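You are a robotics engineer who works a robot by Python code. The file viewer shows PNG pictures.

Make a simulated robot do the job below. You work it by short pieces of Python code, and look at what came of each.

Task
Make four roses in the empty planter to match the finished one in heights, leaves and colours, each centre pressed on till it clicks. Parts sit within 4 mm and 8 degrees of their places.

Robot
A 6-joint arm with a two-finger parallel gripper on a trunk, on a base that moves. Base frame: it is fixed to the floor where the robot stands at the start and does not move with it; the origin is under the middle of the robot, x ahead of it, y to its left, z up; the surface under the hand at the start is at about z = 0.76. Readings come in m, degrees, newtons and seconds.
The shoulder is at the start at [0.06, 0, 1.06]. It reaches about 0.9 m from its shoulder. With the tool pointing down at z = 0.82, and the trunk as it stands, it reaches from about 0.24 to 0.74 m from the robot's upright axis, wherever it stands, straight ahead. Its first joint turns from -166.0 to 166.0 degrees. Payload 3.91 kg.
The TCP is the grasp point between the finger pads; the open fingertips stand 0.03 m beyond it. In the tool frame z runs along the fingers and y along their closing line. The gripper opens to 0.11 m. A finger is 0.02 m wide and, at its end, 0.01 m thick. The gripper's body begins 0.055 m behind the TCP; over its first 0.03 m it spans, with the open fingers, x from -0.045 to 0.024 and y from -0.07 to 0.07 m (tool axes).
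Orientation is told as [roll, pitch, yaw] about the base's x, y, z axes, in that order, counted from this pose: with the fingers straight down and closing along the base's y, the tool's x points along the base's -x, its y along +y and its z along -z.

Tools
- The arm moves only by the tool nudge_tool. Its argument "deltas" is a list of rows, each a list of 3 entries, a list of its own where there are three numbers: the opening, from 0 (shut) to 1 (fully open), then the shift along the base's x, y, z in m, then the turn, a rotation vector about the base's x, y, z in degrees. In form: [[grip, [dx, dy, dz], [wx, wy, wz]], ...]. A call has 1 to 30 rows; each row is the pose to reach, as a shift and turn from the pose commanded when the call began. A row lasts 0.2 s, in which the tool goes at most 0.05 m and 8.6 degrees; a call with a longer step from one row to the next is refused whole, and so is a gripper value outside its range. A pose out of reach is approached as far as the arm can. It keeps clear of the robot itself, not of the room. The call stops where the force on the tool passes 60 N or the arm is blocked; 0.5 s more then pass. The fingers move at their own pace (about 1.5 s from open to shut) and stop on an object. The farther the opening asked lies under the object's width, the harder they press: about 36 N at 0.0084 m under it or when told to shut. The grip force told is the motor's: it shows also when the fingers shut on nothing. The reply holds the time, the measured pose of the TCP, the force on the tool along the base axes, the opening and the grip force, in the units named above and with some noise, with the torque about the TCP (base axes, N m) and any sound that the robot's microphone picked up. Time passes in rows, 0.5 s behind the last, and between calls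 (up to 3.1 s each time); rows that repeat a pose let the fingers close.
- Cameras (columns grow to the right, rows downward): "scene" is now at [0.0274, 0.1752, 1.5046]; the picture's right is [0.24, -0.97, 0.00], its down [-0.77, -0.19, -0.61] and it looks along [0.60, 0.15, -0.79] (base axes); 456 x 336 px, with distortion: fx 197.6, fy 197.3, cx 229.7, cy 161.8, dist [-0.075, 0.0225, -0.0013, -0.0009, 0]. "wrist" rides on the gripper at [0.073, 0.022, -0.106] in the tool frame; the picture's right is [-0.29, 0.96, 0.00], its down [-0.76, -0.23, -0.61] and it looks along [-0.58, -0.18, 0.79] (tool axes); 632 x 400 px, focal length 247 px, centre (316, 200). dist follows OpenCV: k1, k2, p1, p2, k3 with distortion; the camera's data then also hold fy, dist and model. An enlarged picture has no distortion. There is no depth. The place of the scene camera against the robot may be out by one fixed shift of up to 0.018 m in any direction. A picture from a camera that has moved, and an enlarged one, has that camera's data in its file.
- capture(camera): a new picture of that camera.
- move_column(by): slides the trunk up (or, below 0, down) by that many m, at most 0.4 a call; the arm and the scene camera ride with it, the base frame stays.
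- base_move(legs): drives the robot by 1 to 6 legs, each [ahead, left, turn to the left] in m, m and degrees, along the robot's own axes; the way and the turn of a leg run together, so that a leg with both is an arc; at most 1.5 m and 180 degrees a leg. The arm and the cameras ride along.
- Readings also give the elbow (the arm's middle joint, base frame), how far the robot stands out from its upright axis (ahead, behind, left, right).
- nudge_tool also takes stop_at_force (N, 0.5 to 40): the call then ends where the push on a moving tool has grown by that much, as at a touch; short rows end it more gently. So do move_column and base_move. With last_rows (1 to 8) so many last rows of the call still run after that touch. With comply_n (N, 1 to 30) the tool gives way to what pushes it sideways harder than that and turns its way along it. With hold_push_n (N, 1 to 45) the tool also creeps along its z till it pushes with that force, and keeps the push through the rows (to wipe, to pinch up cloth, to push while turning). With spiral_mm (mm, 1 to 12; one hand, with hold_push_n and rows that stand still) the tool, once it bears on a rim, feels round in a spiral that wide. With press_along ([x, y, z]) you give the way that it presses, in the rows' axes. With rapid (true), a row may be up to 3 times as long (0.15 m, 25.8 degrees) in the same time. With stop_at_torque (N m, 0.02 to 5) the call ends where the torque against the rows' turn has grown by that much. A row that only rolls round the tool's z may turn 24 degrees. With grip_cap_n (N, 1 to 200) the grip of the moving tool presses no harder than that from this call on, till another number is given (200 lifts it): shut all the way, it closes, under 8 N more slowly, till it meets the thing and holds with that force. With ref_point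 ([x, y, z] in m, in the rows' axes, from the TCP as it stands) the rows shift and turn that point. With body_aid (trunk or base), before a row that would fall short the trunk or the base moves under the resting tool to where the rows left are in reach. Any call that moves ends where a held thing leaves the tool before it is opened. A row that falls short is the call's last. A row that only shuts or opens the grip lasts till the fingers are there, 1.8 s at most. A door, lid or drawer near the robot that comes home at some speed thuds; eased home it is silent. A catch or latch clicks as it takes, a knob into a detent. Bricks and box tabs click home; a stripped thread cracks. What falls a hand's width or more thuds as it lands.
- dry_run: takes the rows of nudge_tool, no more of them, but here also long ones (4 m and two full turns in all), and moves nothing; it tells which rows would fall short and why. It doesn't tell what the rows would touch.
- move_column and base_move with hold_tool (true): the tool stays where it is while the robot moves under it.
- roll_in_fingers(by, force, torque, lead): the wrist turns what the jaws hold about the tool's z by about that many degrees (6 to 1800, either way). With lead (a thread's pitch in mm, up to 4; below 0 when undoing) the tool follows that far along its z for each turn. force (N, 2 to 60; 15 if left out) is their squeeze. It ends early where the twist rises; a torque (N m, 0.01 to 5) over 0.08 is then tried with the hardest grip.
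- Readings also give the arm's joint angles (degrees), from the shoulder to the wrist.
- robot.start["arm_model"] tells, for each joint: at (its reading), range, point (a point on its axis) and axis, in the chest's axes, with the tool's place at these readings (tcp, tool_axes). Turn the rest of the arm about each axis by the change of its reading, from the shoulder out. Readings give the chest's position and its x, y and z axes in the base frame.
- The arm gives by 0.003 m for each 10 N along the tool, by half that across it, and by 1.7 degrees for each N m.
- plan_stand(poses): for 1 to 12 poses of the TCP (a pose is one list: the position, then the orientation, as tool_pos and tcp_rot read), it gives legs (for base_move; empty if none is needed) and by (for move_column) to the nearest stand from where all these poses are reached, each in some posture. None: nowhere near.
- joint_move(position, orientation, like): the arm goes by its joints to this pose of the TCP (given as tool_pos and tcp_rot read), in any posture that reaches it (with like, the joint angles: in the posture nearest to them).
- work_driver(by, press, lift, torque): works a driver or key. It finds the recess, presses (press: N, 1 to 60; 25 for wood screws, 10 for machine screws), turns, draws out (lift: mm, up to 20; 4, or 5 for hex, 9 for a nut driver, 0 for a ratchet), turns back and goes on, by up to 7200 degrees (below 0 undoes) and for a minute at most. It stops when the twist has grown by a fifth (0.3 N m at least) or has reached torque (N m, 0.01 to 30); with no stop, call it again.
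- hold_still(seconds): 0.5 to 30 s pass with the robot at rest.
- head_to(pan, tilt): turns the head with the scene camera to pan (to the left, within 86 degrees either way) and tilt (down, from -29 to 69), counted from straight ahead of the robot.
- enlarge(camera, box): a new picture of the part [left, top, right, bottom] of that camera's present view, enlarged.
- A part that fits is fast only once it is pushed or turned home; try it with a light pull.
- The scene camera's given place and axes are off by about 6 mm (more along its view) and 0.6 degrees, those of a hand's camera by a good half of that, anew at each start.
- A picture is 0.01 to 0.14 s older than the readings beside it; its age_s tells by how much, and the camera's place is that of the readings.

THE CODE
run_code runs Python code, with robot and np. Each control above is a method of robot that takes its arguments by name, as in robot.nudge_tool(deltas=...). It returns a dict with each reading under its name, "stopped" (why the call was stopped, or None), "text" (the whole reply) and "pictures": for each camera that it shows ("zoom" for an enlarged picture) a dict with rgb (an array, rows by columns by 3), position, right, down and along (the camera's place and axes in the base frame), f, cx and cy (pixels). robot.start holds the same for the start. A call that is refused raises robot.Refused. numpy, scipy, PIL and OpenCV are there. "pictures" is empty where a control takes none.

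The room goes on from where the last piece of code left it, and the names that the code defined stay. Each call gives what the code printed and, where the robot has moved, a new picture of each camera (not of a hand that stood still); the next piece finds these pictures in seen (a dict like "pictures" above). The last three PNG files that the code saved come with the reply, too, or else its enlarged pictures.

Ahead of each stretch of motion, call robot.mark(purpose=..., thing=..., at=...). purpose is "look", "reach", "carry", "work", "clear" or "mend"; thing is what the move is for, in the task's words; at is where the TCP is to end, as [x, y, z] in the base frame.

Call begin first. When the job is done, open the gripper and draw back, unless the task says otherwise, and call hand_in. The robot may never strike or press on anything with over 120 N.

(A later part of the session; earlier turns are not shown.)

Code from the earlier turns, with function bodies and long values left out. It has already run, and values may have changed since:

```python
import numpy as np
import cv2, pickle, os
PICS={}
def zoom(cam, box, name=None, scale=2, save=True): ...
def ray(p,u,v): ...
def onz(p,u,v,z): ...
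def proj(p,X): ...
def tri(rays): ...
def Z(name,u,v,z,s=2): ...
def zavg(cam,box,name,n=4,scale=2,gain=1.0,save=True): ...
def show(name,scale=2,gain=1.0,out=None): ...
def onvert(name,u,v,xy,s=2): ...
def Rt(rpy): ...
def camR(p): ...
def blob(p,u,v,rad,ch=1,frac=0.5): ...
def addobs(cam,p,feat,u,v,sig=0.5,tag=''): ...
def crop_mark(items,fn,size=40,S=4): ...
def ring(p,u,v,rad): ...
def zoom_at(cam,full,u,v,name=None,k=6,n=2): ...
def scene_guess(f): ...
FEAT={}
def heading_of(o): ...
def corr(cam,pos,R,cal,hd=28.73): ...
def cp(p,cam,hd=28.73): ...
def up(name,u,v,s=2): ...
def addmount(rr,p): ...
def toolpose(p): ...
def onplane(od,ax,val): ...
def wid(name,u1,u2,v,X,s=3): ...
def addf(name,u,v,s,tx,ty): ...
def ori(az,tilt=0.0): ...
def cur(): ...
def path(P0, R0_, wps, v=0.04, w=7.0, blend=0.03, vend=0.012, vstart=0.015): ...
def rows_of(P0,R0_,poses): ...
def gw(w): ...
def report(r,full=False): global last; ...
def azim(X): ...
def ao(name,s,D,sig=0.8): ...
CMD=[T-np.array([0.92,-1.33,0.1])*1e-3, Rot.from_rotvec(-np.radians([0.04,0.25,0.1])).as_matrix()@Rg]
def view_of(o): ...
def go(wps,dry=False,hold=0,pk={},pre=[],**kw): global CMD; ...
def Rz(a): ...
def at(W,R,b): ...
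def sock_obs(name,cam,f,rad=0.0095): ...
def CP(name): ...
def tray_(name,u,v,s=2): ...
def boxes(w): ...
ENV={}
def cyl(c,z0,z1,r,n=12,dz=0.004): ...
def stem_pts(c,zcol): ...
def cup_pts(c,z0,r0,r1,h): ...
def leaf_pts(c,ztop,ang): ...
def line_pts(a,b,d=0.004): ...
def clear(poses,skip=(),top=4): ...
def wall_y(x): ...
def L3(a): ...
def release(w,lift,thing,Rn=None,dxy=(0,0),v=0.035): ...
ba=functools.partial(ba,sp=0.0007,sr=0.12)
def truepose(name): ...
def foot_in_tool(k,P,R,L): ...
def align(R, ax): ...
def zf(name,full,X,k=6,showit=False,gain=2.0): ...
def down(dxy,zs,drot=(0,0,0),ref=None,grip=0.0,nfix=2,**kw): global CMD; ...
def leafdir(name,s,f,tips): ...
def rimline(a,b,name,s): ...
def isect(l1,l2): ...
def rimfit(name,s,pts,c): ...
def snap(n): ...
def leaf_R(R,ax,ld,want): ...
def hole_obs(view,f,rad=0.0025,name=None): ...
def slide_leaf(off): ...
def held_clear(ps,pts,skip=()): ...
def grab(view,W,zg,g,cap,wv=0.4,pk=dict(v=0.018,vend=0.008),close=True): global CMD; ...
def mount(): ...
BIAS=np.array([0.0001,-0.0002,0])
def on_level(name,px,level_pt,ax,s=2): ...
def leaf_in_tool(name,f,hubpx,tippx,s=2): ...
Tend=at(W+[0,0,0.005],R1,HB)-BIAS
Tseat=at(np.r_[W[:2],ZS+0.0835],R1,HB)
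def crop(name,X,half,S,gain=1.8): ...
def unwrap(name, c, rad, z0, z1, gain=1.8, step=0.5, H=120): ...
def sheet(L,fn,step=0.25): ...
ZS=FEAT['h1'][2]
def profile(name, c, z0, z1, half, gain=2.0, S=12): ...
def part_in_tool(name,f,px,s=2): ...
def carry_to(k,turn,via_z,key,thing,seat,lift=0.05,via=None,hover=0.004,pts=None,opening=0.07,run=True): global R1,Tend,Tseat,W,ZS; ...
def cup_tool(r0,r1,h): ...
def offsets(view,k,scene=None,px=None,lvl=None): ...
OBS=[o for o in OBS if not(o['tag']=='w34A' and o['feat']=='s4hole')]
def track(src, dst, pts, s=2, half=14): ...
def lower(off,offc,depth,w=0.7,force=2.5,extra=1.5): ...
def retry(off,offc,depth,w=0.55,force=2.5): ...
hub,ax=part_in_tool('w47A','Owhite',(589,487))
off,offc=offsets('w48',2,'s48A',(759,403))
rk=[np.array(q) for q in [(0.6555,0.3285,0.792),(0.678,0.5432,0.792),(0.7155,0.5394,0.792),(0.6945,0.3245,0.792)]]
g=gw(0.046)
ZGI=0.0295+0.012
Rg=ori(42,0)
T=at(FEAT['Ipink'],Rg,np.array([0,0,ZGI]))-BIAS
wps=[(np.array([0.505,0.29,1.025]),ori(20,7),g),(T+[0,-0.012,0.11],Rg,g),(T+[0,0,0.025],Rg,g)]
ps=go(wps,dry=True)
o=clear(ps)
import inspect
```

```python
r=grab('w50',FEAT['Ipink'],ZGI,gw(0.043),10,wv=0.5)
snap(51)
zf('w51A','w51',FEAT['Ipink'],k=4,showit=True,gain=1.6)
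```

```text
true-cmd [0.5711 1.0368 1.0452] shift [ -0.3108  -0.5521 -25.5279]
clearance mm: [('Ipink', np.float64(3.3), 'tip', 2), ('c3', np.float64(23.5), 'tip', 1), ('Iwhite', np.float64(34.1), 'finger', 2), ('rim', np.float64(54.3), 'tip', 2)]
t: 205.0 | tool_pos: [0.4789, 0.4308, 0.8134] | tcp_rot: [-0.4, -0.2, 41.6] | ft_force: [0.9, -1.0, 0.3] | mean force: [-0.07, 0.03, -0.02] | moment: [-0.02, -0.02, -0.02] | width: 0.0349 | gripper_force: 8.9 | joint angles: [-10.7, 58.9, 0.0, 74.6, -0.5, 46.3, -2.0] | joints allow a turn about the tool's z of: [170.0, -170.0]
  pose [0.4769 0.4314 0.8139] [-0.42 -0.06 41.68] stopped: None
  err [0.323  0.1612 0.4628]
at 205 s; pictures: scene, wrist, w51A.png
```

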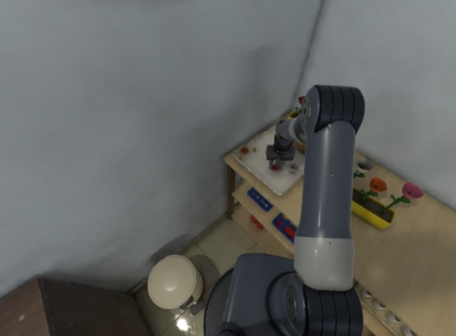

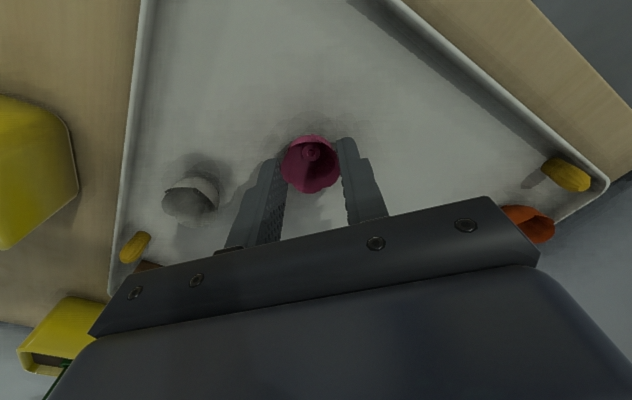

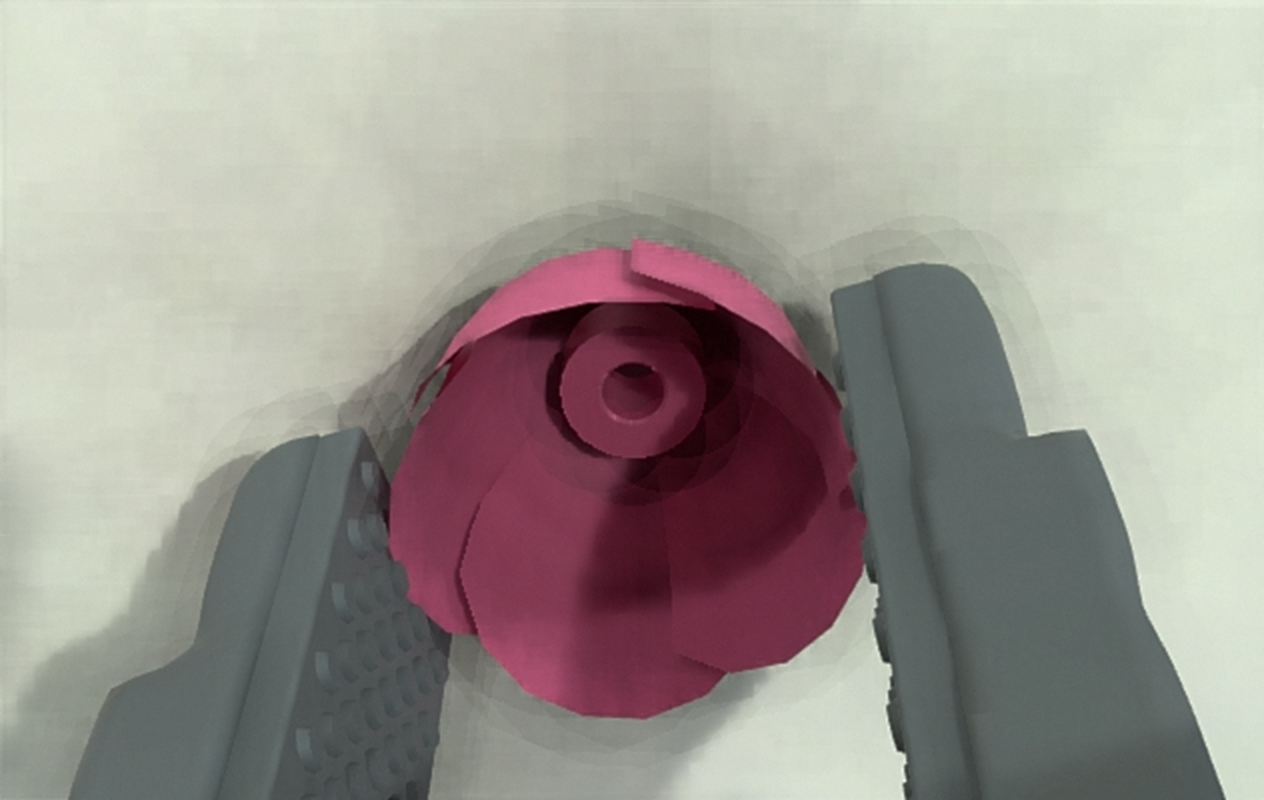

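```python
hub,ax=part_in_tool('w51A','Ipink',(633,391)); HB=hub-ax*0.0105; HELDW=0.035
print(HB*1e3)
carry_to(1,-33,0.975,'Ipink','pink inner petals',seat=0.0145,via=[0.497,0.315,0],lift=0.06,pts=cup_tool(0.006,0.0175,0.030),opening=0.041,run=False)
print(Tend,Tseat)
print({k:(round(float(v[:,2].max()),4)) for k,v in ENV.items()})
```

```text
in tool [ 0.7864  0.5015 41.4365] expected [-0.1452  0.3428 41.4387] axis [-0.0011 -0.0074 -1.    ]
[ 0.7976  0.579  51.9362]
12 rows; every row is in reach
clearance mm: [('o1', np.float64(15.8), 'tip', 11), ('o2', np.float64(16.9), 'finger', 11), ('c3', np.float64(26.0), 'tip', 0), ('p1', np.float64(29.3), 'tip', 11)]
clearance mm: [('o1', np.float64(0.2), 'tip', 0), ('o2', np.float64(13.8), 'finger', 0), ('p1', np.float64(20.1), 'tip', 0), ('l2', np.float64(20.8), 'tip', 0)]
held part clearance mm: [('p1', 4.1), ('o1', 15.9), ('o2', 38.8), ('l2', 40.2)]
[0.5608 0.2377 0.9785] [0.5609 0.2375 0.963 ]
{'wall': 1.195, 'p4': 0.973, 'm1': 0.94, 'm2': 0.99, 'm3': 0.94, 'm4': 0.99, 'p3': 0.923, 'rim': 0.7775, 'rack': 0.792, 'Iyellow': 0.7952, 'Iorange': 0.7952, 'Iwhite': 0.7952, 'c1': 0.7917, 'c2': 0.7917, 'c3': 0.7917, 'c4': 0.7917, 'p1': 0.923, 'planter': 0.8175, 'l3': 0.8715, 'l1': 0.872, 'p2': 0.973, 'l2': 0.923, 'l4': 0.923, 'o1': 0.9326, 'o3': 0.9323, 'o4': 0.9822, 'o2': 0.982}
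at 205 s; pictures: scene, wrist
```

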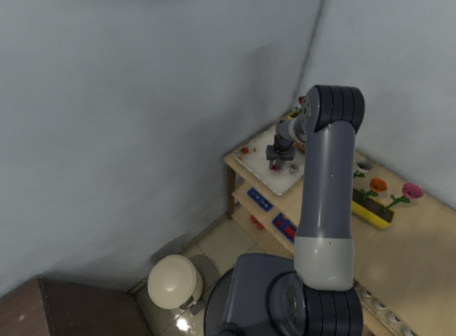

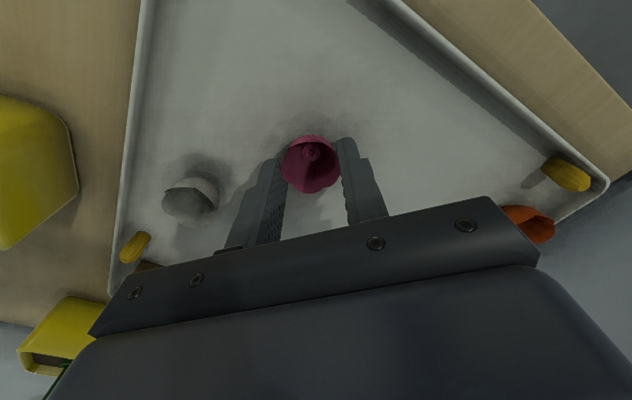

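```python
r=carry_to(1,-33,0.98,'Ipink','pink inner petals',seat=0.0145,via=[0.497,0.315,0],lift=0.06,pts=cup_tool(0.006,0.0175,0.030),opening=0.041)
snap(52)
zf('w52A','w52',FEAT['p1tip'],k=3,showit=True,gain=1.8)
zf('s52A','s52',FEAT['p1tip'],k=6,showit=True,gain=1.8)
```

```text
12 rows; every row is in reach
clearance mm: [('o1', np.float64(15.8), 'tip', 11), ('o2', np.float64(16.9), 'finger', 11), ('c3', np.float64(26.0), 'tip', 0), ('p1', np.float64(29.3), 'tip', 11)]
clearance mm: [('o1', np.float64(0.2), 'tip', 0), ('o2', np.float64(13.8), 'finger', 0), ('p1', np.float64(20.1), 'tip', 0), ('l2', np.float64(20.8), 'tip', 0)]
held part clearance mm: [('p1', 4.1), ('o1', 17.0), ('o2', 38.7), ('l2', 40.2)]
t: 208.0 | tool_pos: [0.5623, 0.2367, 0.9791] | tcp_rot: [-0.6, 0.0, 8.5] | ft_force: [-0.1, -0.1, 0.0] | mean force: [0.14, -0.04, -0.33] | moment: [0.0, -0.02, 0.04] | width: 0.0349 | gripper_force: 8.7 | joint angles: [13.0, 40.7, 0.0, 74.6, -0.7, 64.7, 7.3] | joints allow a turn about the tool's z of: [160.0, -180.0]
  pose [0.5619 0.2374 0.9793] [-0.54 -0.04  8.63] stopped: None
  err mm [ 1.18 -0.23  0.74] deg [-0.11 -0.   -0.37] 14 rows
at 208 s; pictures: scene, wrist, w52A.png, s52A.png
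```

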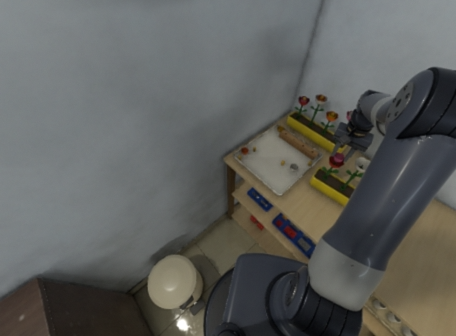

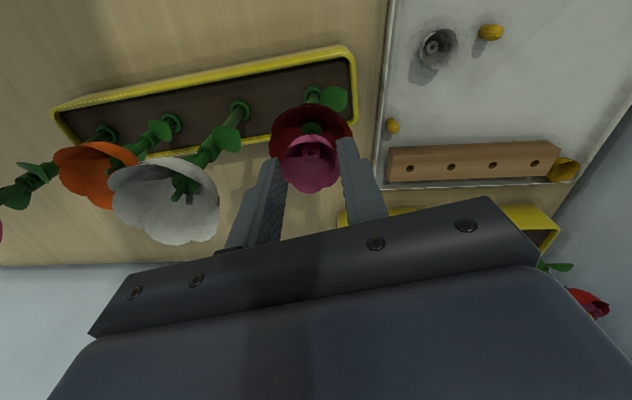

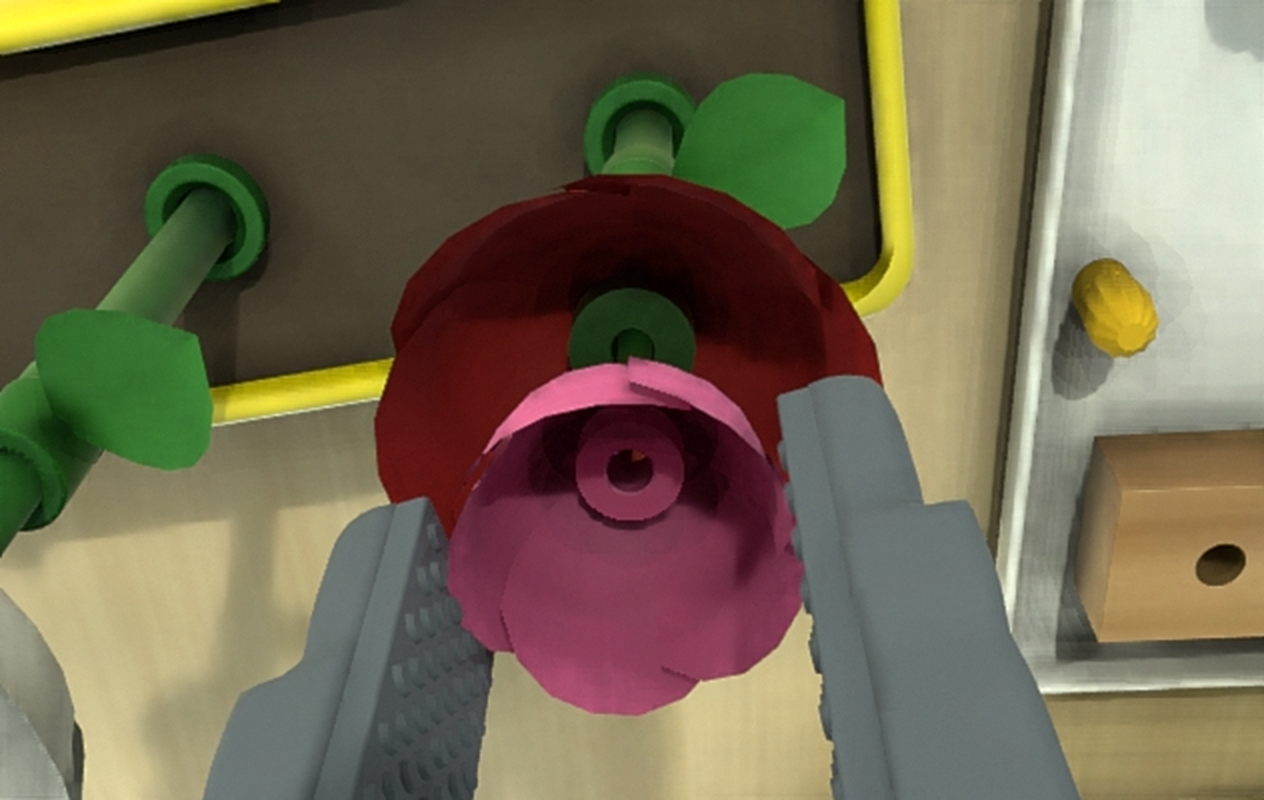

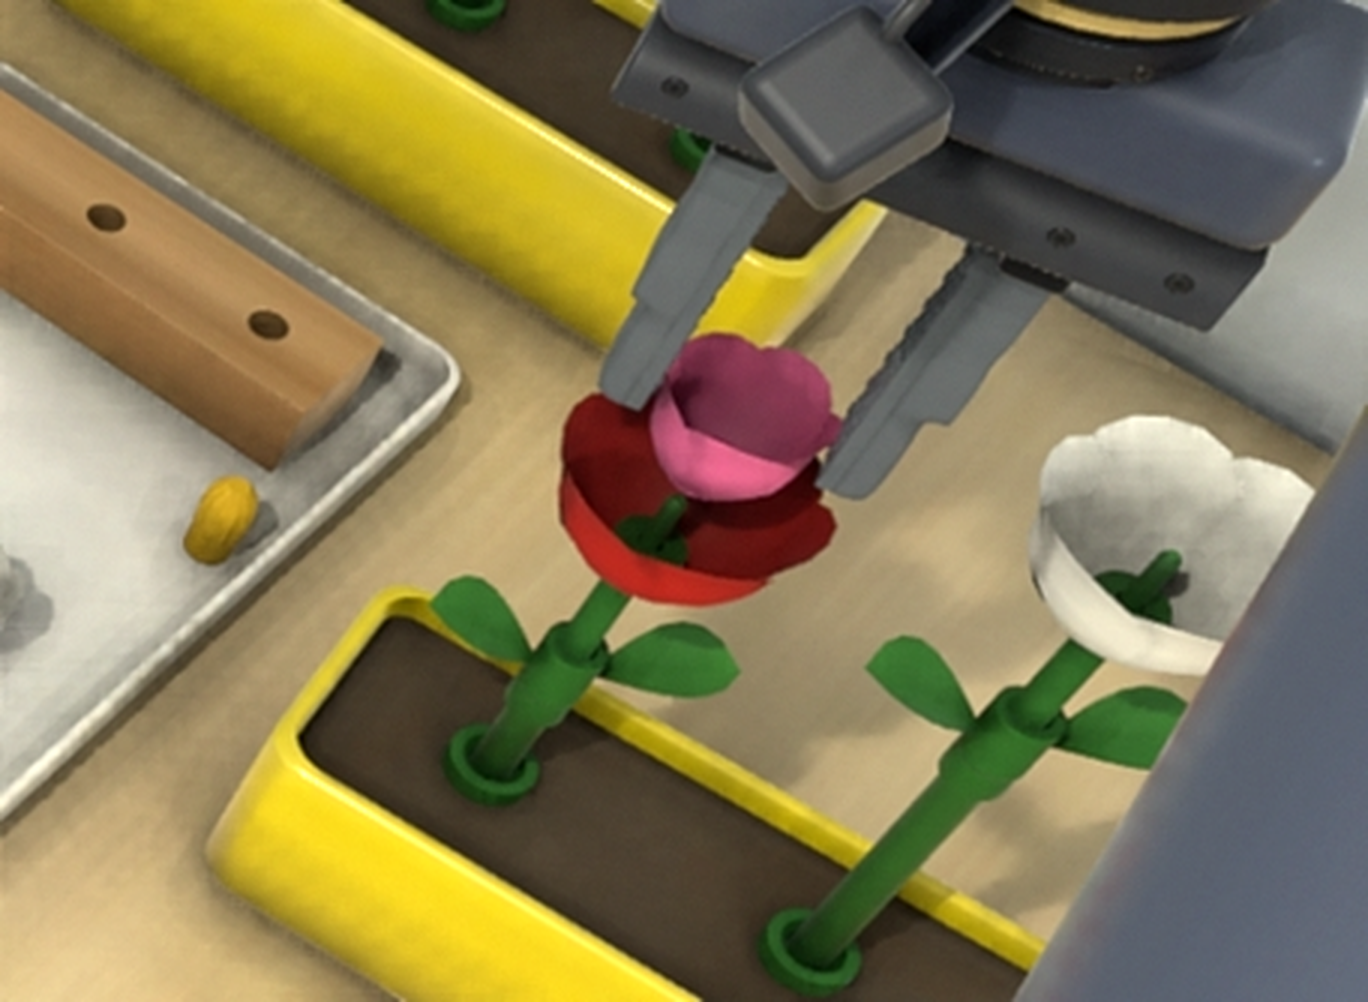

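```python
print('hub now',on_level('w52A',(630,470),hub,ax)*1e3, hub*1e3)
for f in ['h1','h2','s1hole','s2hole','s3hole','s4hole']:
    print(f,(proj(CP('w52A'),FEAT[f])[0]*2+0.5).round(1))
X=np.r_[FEAT['h1'][:2],ZS+0.0895]; print('outer hub top',(proj(CP('w52A'),X)[0]*2+0.5).round(1))
for f in ['s1hole','s2hole','s3hole','s4hole','Iwhite']: hole_obs('w52',f, 0.003 if f[0]=='s' else 0.0025)
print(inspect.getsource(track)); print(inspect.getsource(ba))
print([k for k in FEAT])
```

```text
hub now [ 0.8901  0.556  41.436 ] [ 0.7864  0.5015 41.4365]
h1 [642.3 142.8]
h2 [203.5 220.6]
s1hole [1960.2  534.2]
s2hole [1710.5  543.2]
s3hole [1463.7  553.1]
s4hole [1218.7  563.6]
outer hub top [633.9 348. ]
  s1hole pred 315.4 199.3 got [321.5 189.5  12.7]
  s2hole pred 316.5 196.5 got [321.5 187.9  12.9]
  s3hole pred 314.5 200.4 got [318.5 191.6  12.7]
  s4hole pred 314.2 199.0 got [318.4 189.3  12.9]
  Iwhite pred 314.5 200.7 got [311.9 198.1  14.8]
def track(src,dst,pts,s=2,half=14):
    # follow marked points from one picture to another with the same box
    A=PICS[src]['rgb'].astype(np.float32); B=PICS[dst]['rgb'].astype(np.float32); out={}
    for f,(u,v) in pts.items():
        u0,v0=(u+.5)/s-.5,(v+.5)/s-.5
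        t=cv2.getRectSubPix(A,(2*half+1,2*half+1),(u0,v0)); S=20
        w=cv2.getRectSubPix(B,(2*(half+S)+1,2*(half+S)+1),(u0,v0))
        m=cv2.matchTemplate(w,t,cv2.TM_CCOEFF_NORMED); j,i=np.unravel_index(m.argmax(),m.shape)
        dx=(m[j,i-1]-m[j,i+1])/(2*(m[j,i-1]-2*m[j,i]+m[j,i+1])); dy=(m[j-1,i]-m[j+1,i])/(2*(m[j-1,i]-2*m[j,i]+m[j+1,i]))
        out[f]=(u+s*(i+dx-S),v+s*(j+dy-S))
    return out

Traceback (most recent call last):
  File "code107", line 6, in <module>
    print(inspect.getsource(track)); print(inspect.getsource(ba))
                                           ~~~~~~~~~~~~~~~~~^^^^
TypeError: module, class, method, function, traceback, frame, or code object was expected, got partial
at 208 s; pictures: 629_zoom.png, 630_zoom.png, 631_zoom.png
```

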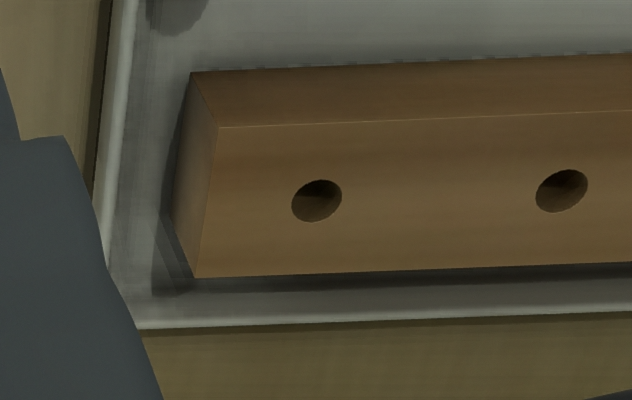

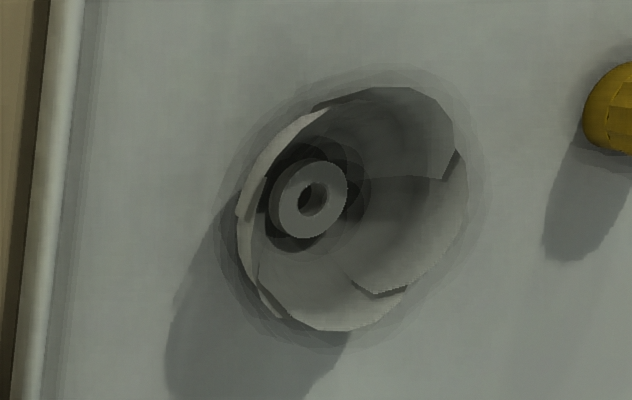

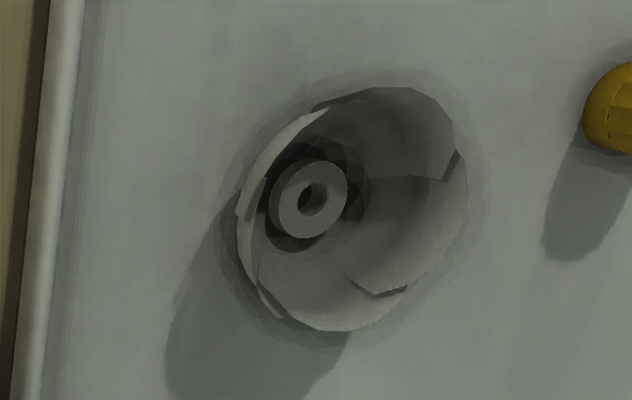

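```python
OBS[:]=[o for o in OBS if not o['tag'].startswith('w52_s')]
def rack_obs(view,fs=('s1hole','s2hole','s3hole','s4hole'),new=True):
    for f in fs:
        name=view+'_'+f
        if new: zf(name,view,FEAT[f])
        p=CP(name); u,v=proj(p,FEAT[f])[0]
        g=cv2.GaussianBlur(PICS[name]['rgb'][...,0].astype(np.float32),(0,0),1.0)
        yy,xx=np.mgrid[:g.shape[0],:g.shape[1]]; d=np.hypot(xx-u,yy-v); sc=p['f']/np.dot(FEAT[f]-p['position'],p['along'])*0.0035
        bg=np.median(g[(d>1.6*sc)&(d<2*sc)]); m=((g<bg*0.8)&(d<1.7*sc)).astype(np.uint8)
        n,lab,st,cen=cv2.connectedComponentsWithStats(m); i=1+np.argmax(st[1:,4])
        print(' ',f,'pred',round(u,1),round(v,1),'got',cen[i].round(1),'r',round(np.sqrt(st[i,4]/np.pi),1),'of',round(sc,1))
        addobs('wrist',PICS[name],f,cen[i][0],cen[i][1],sig=1.2,tag=name)
rack_obs('w52',new=False)
ao('w52A',2,{'h1':(641,138),'h2':(207,216)},1.0)
ba(verbose=False)
for f in ['h1','h2','s4hole']:
    print(f,(proj(CP('w52A'),FEAT[f])[0]*2+0.5).round(1))
print('outer hub top',(proj(CP('w52A'),X)[0]*2+0.5).round(1))
off,offc=offsets('w52',1)
print('outer hub seen at', Z('w52A',632.5,345,X[2],2)-X)
zf('w52B','w52',X+[0,0,0.008],k=6,showit=True,gain=3)
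print('outer hub top',(proj(CP('w52B'),X)[0]*2+0.5).round(1))
```

```text
s1hole pred 315.4 199.3 got [317.4 200.7] r 22.0 of 15.5
  s2hole pred 316.5 196.5 got [318.3 198.3] r 22.3 of 15.5
  s3hole pred 314.5 200.4 got [316.  202.1] r 22.7 of 15.4
  s4hole pred 314.2 199.0 got [315.6 200. ] r 22.9 of 15.3
h1 [642.2 140. ]
h2 [203.3 217.6]
s4hole [1219.6  563.9]
outer hub top [632.6 344. ]
true-cmd [ 1.81 -0.04  0.77] offset seen [ 1.4  -0.08  5.56] commanded [-0.24 -0.08  4.79]
outer hub seen at [ 0.0001 -0.      0.    ]
outer hub top [626.8 341.4]
at 208 s; pictures: w52B.png
```

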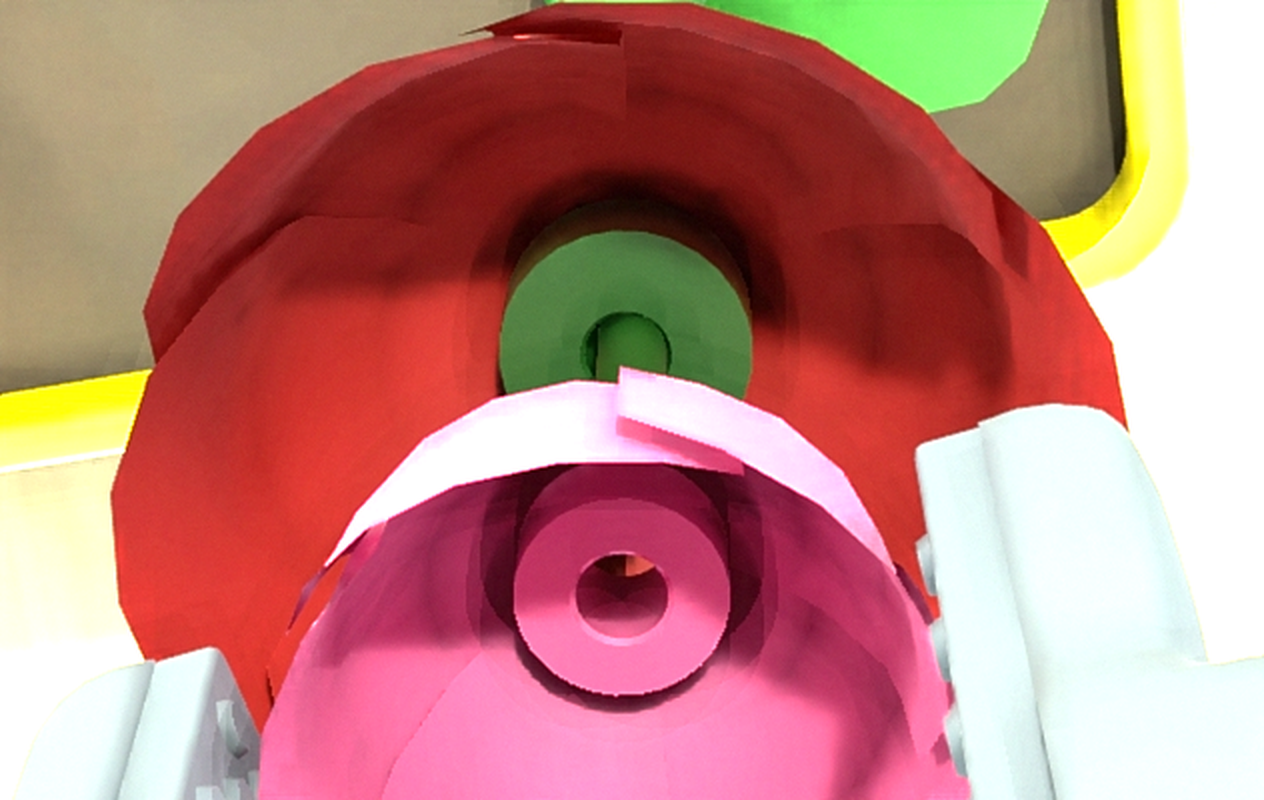

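```python
r=lower(off,offc,11.0,w=0.55,extra=0)
snap(53)
zf('w53B','w53',X+[0,0,0.008],k=6,showit=True,gain=2.5)
zf('s53A','s53',FEAT['p1tip'],k=6,showit=True,gain=1.8)
```

```text
t: 210.3 | tool_pos: [0.5614, 0.2374, 0.9624] | tcp_rot: [-0.6, 0.0, 8.5] | ft_force: [-0.2, 0.0, 0.5] | moment: [-0.01, -0.02, 0.01] | width: 0.0349 | gripper_force: 8.2 | joint angles: [12.8, 41.9, 0.0, 75.7, -0.7, 62.4, 7.5] | joints allow a turn about the tool's z of: [160.0, -180.0]
  pose [0.5603 0.2382 0.9624] [-0.55 -0.01  8.68] stopped: None
  err mm [0.19 0.41 0.1 ] deg [-0.14  0.04 -0.32] 10 rows
part bottom above socket top, mm 93.39296189481394 [0.5595 0.2381 0.9105]
at 210 s; pictures: scene, wrist, w53B.png, s53A.png
```

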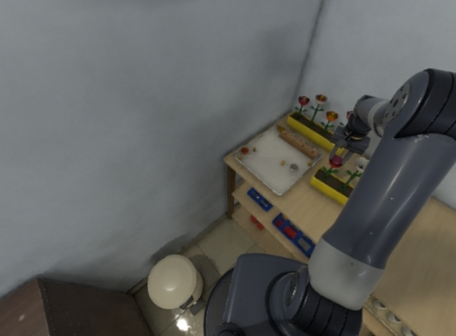

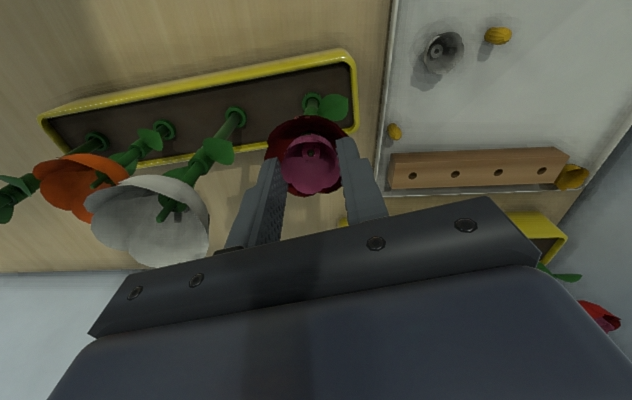

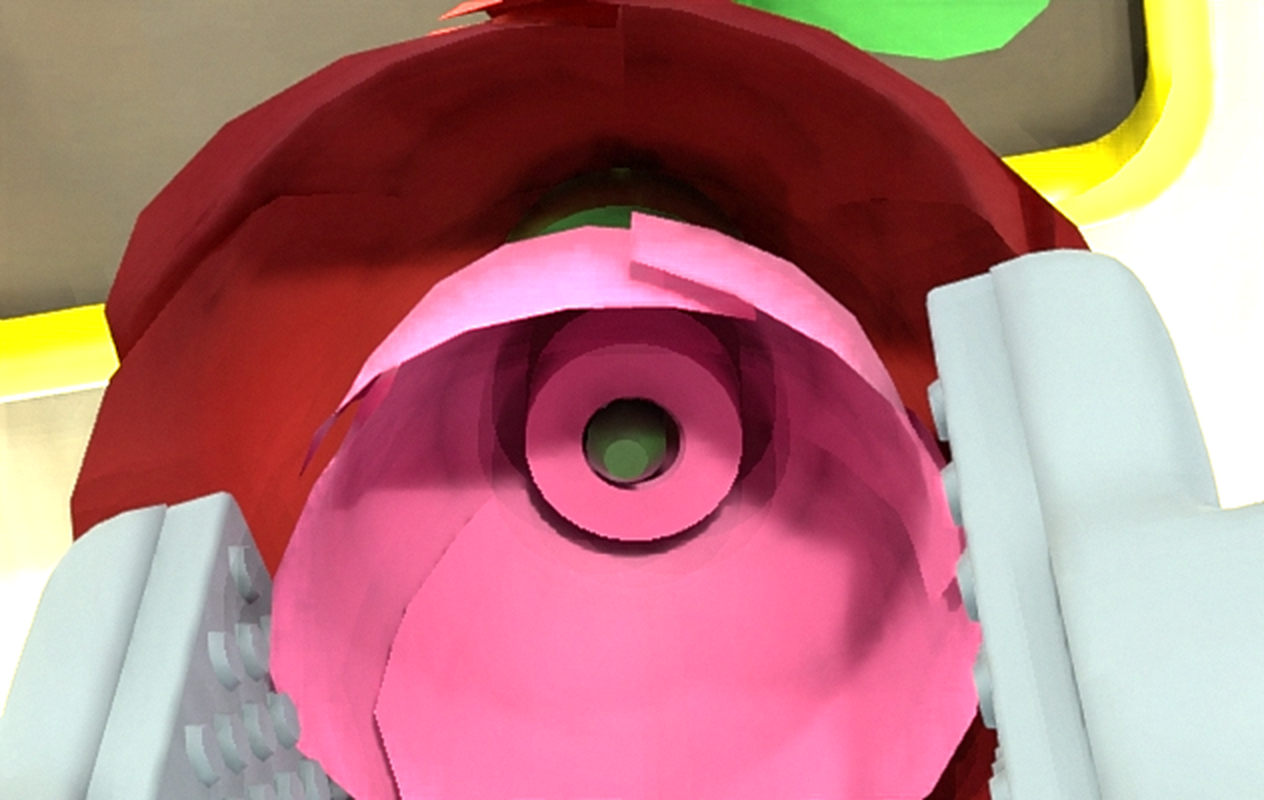

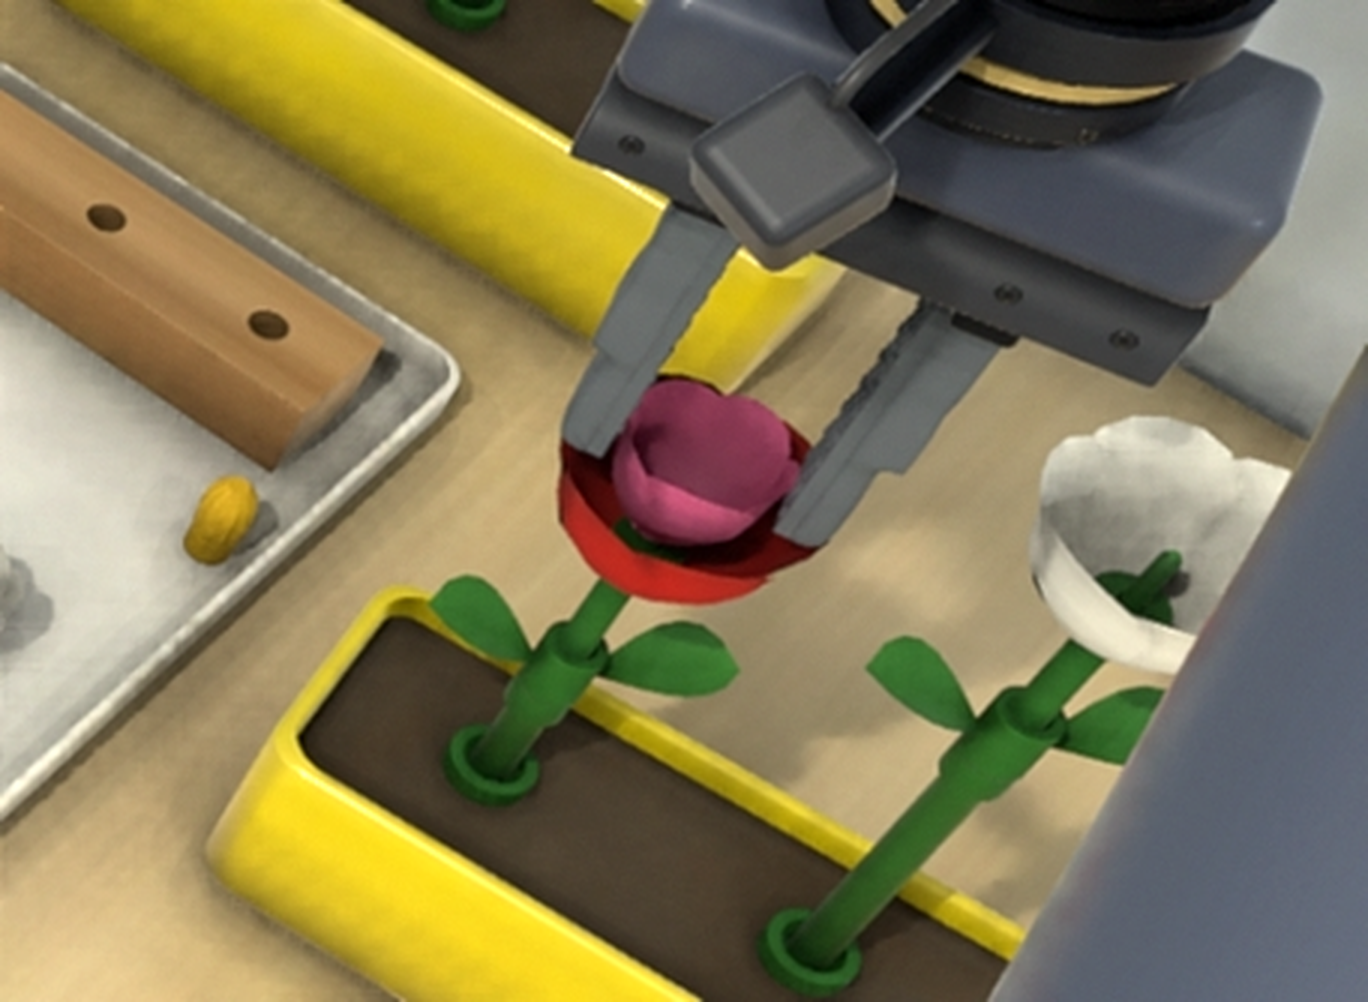

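```python
r=release(0.042,0.03,'pink inner petals')
snap(54)
zf('w54B','w54',X+[0,0,0.012],k=6,showit=True,gain=2.5)
zf('s54A','s54',FEAT['p1tip'],k=6,showit=True,gain=1.8)
```

```text
t: 211.7 | tool_pos: [0.5616, 0.2377, 0.9941] | tcp_rot: [-0.6, 0.0, 8.5] | ft_force: [0.3, 0.1, -0.5] | moment: [-0.04, -0.02, 0.02] | width: 0.0421 | gripper_force: 0.0 | joint angles: [12.8, 39.5, 0.0, 74.0, -0.7, 66.6, 7.5] | joints allow a turn about the tool's z of: [160.0, -180.0]
  pose [0.5604 0.2372 0.9921] [-0.63  0.05  8.58] stopped: None
  err mm [ 0.28 -0.58 -0.24] deg [-0.22  0.08 -0.42] 4 rows
at 212 s; pictures: scene, wrist, w54B.png, s54A.png
```

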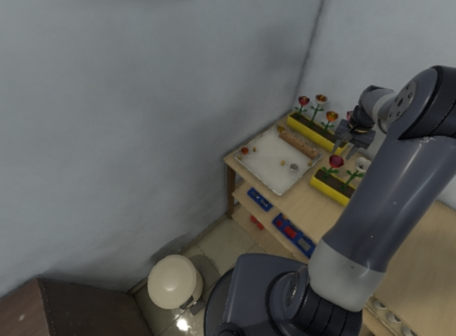

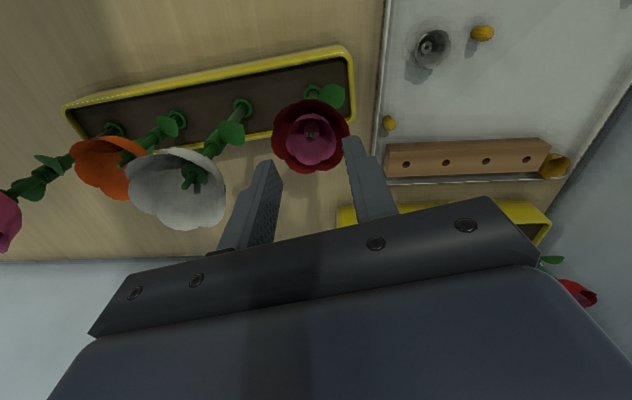

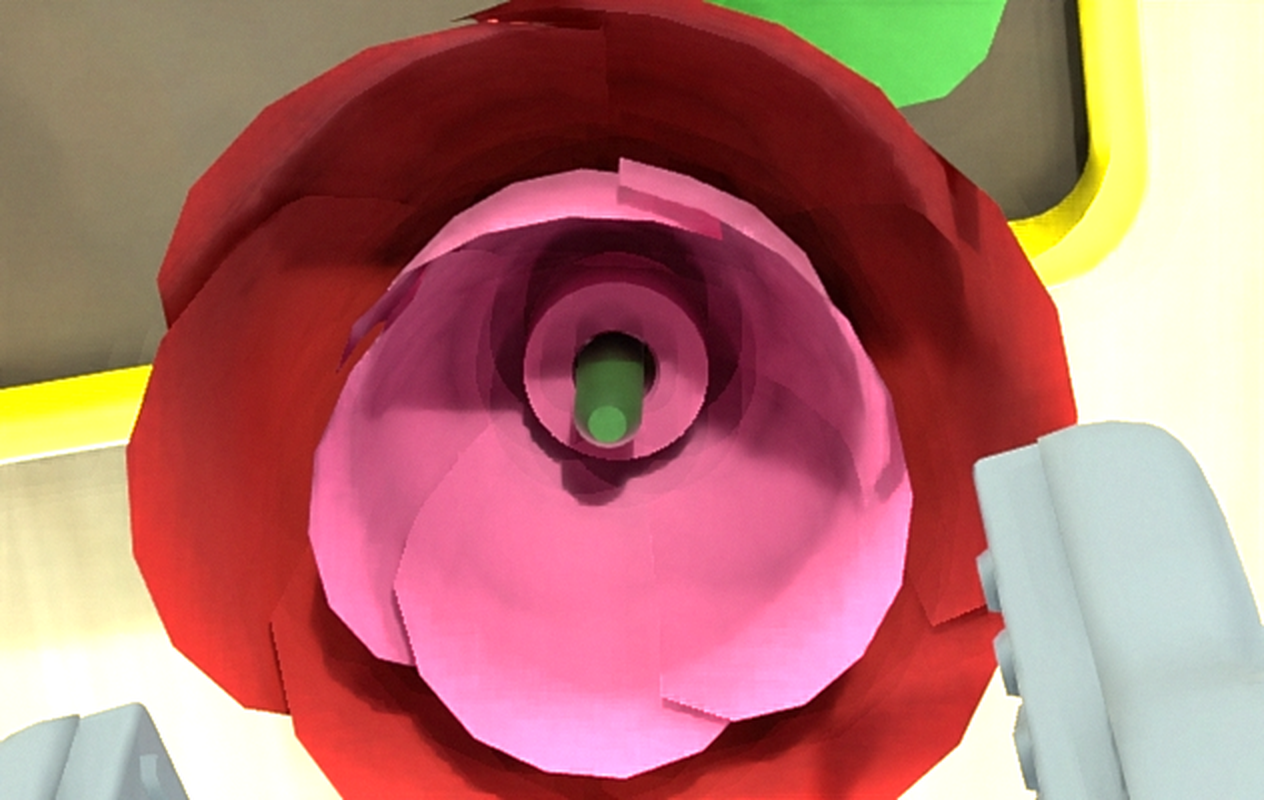

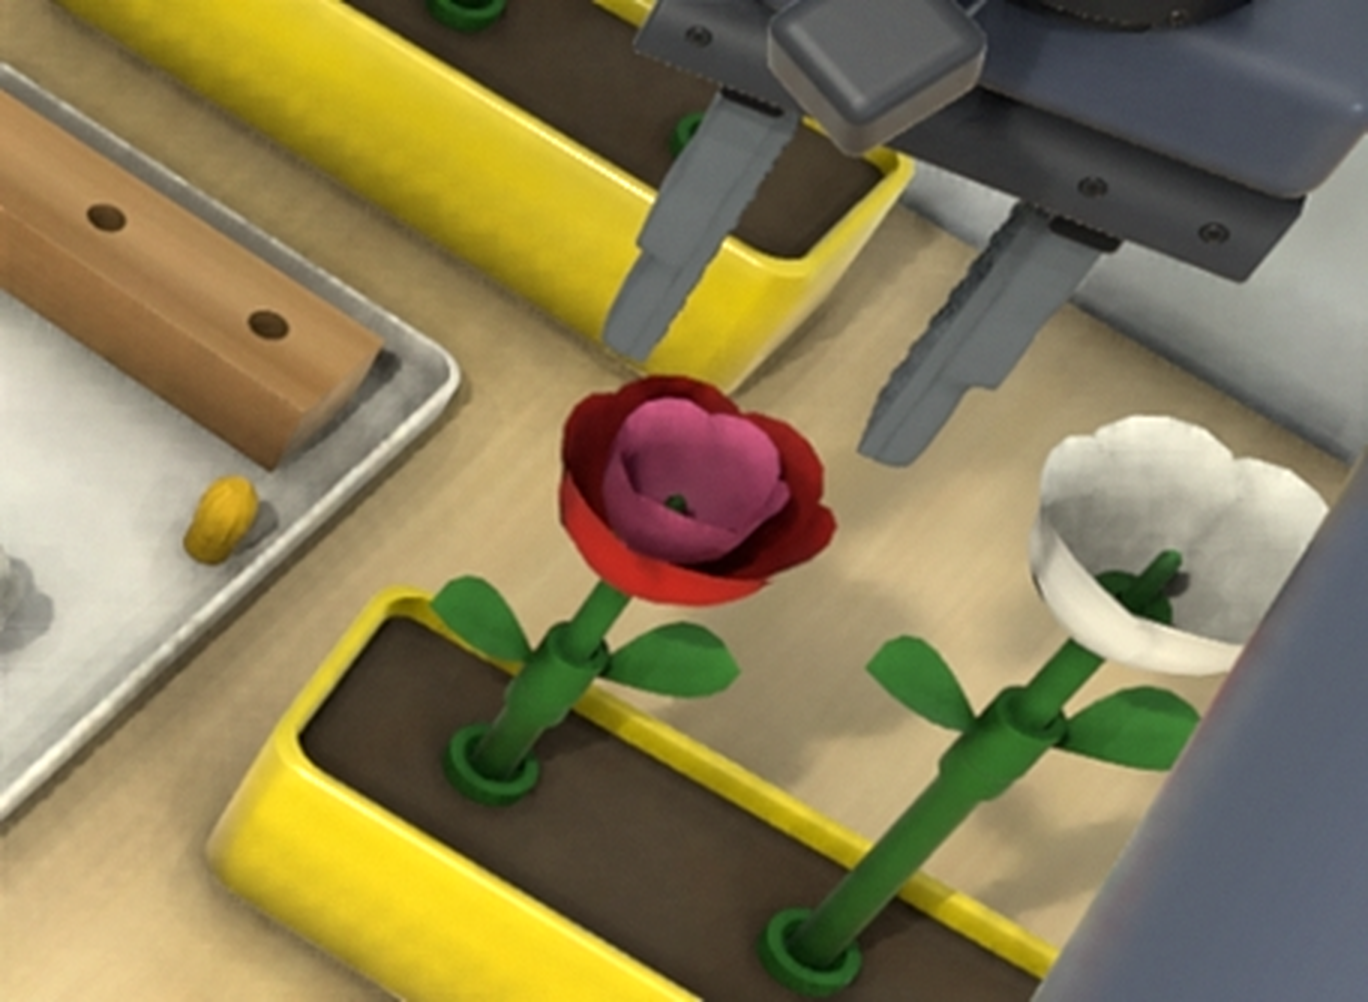

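```python
rack_obs('w54'); hole_obs('w54','Iwhite')
ao('w54B',2,{'p1tip':(606,424)},0.8)
ba(verbose=False)
print('tip',FEAT['p1tip'],(FEAT['p1tip'][2]-ZS)*1e3, 'true-cmd',(truepose('w54')[0]-CMD[0])*1e3)
print('hub top',onvert('w54B',616,371,FEAT['p1tip'][:2],2))
print({k:FEAT[k] for k in ['c1','c2','c3','c4','Iwhite','Iorange','Iyellow','p2tip','p3tip','p4tip']})
zf('w54C','w54',FEAT['c3']-[0,0,0.012],k=6,showit=True,gain=1.8)
zf('w54D','w54',FEAT['c4']-[0,0,0.012],k=6,showit=True,gain=1.8)
zf('w54E','w54',FEAT['Iyellow']+[0,0,0.01],k=6,showit=True,gain=1.8)
for n,f in (('w54C','c3'),('w54D','c4'),('w54E','Iyellow')): print(f,(proj(CP(n),FEAT[f])[0]*2+0.5).round(1))
```

```text
s1hole pred 316.1 197.7 got [310.9 192.1] r 20.4 of 15.1
  s2hole pred 312.7 200.5 got [307.6 196.1] r 20.5 of 15.0
  s3hole pred 312.2 198.3 got [306.9 194.4] r 20.6 of 14.9
  s4hole pred 313.7 196.5 got [308.7 192.7] r 20.7 of 14.8
  Iwhite pred 313.8 196.3 got [302.5 192.7  13.7]
tip [0.5607 0.2375 0.9199] 102.85265287028966 true-cmd [ 0.356   0.7068 -0.363 ]
hub top (np.float64(0.9114341139002857), -0.0004753158331889523)
{'c1': array([0.4177, 0.5938, 0.7912]), 'c2': array([0.5094, 0.5761, 0.7912]), 'c3': array([0.5335, 0.4263, 0.7913]), 'c4': array([0.6193, 0.3296, 0.7914]), 'Iwhite': array([0.5392, 0.3703, 0.7723]), 'Iorange': array([0.4618, 0.5994, 0.7722]), 'Iyellow': array([0.7127, 0.5619, 0.7722]), 'p2tip': array([0.5621, 0.1579, 0.9706]), 'p3tip': array([0.5642, 0.0774, 0.9199]), 'p4tip': array([ 0.5656, -0.0021,  0.9706])}
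c3 [705.2 403.4]
c4 [650.2 445.7]
Iyellow [573.4 364. ]
at 212 s; pictures: w54C.png, w54D.png, w54E.png
```

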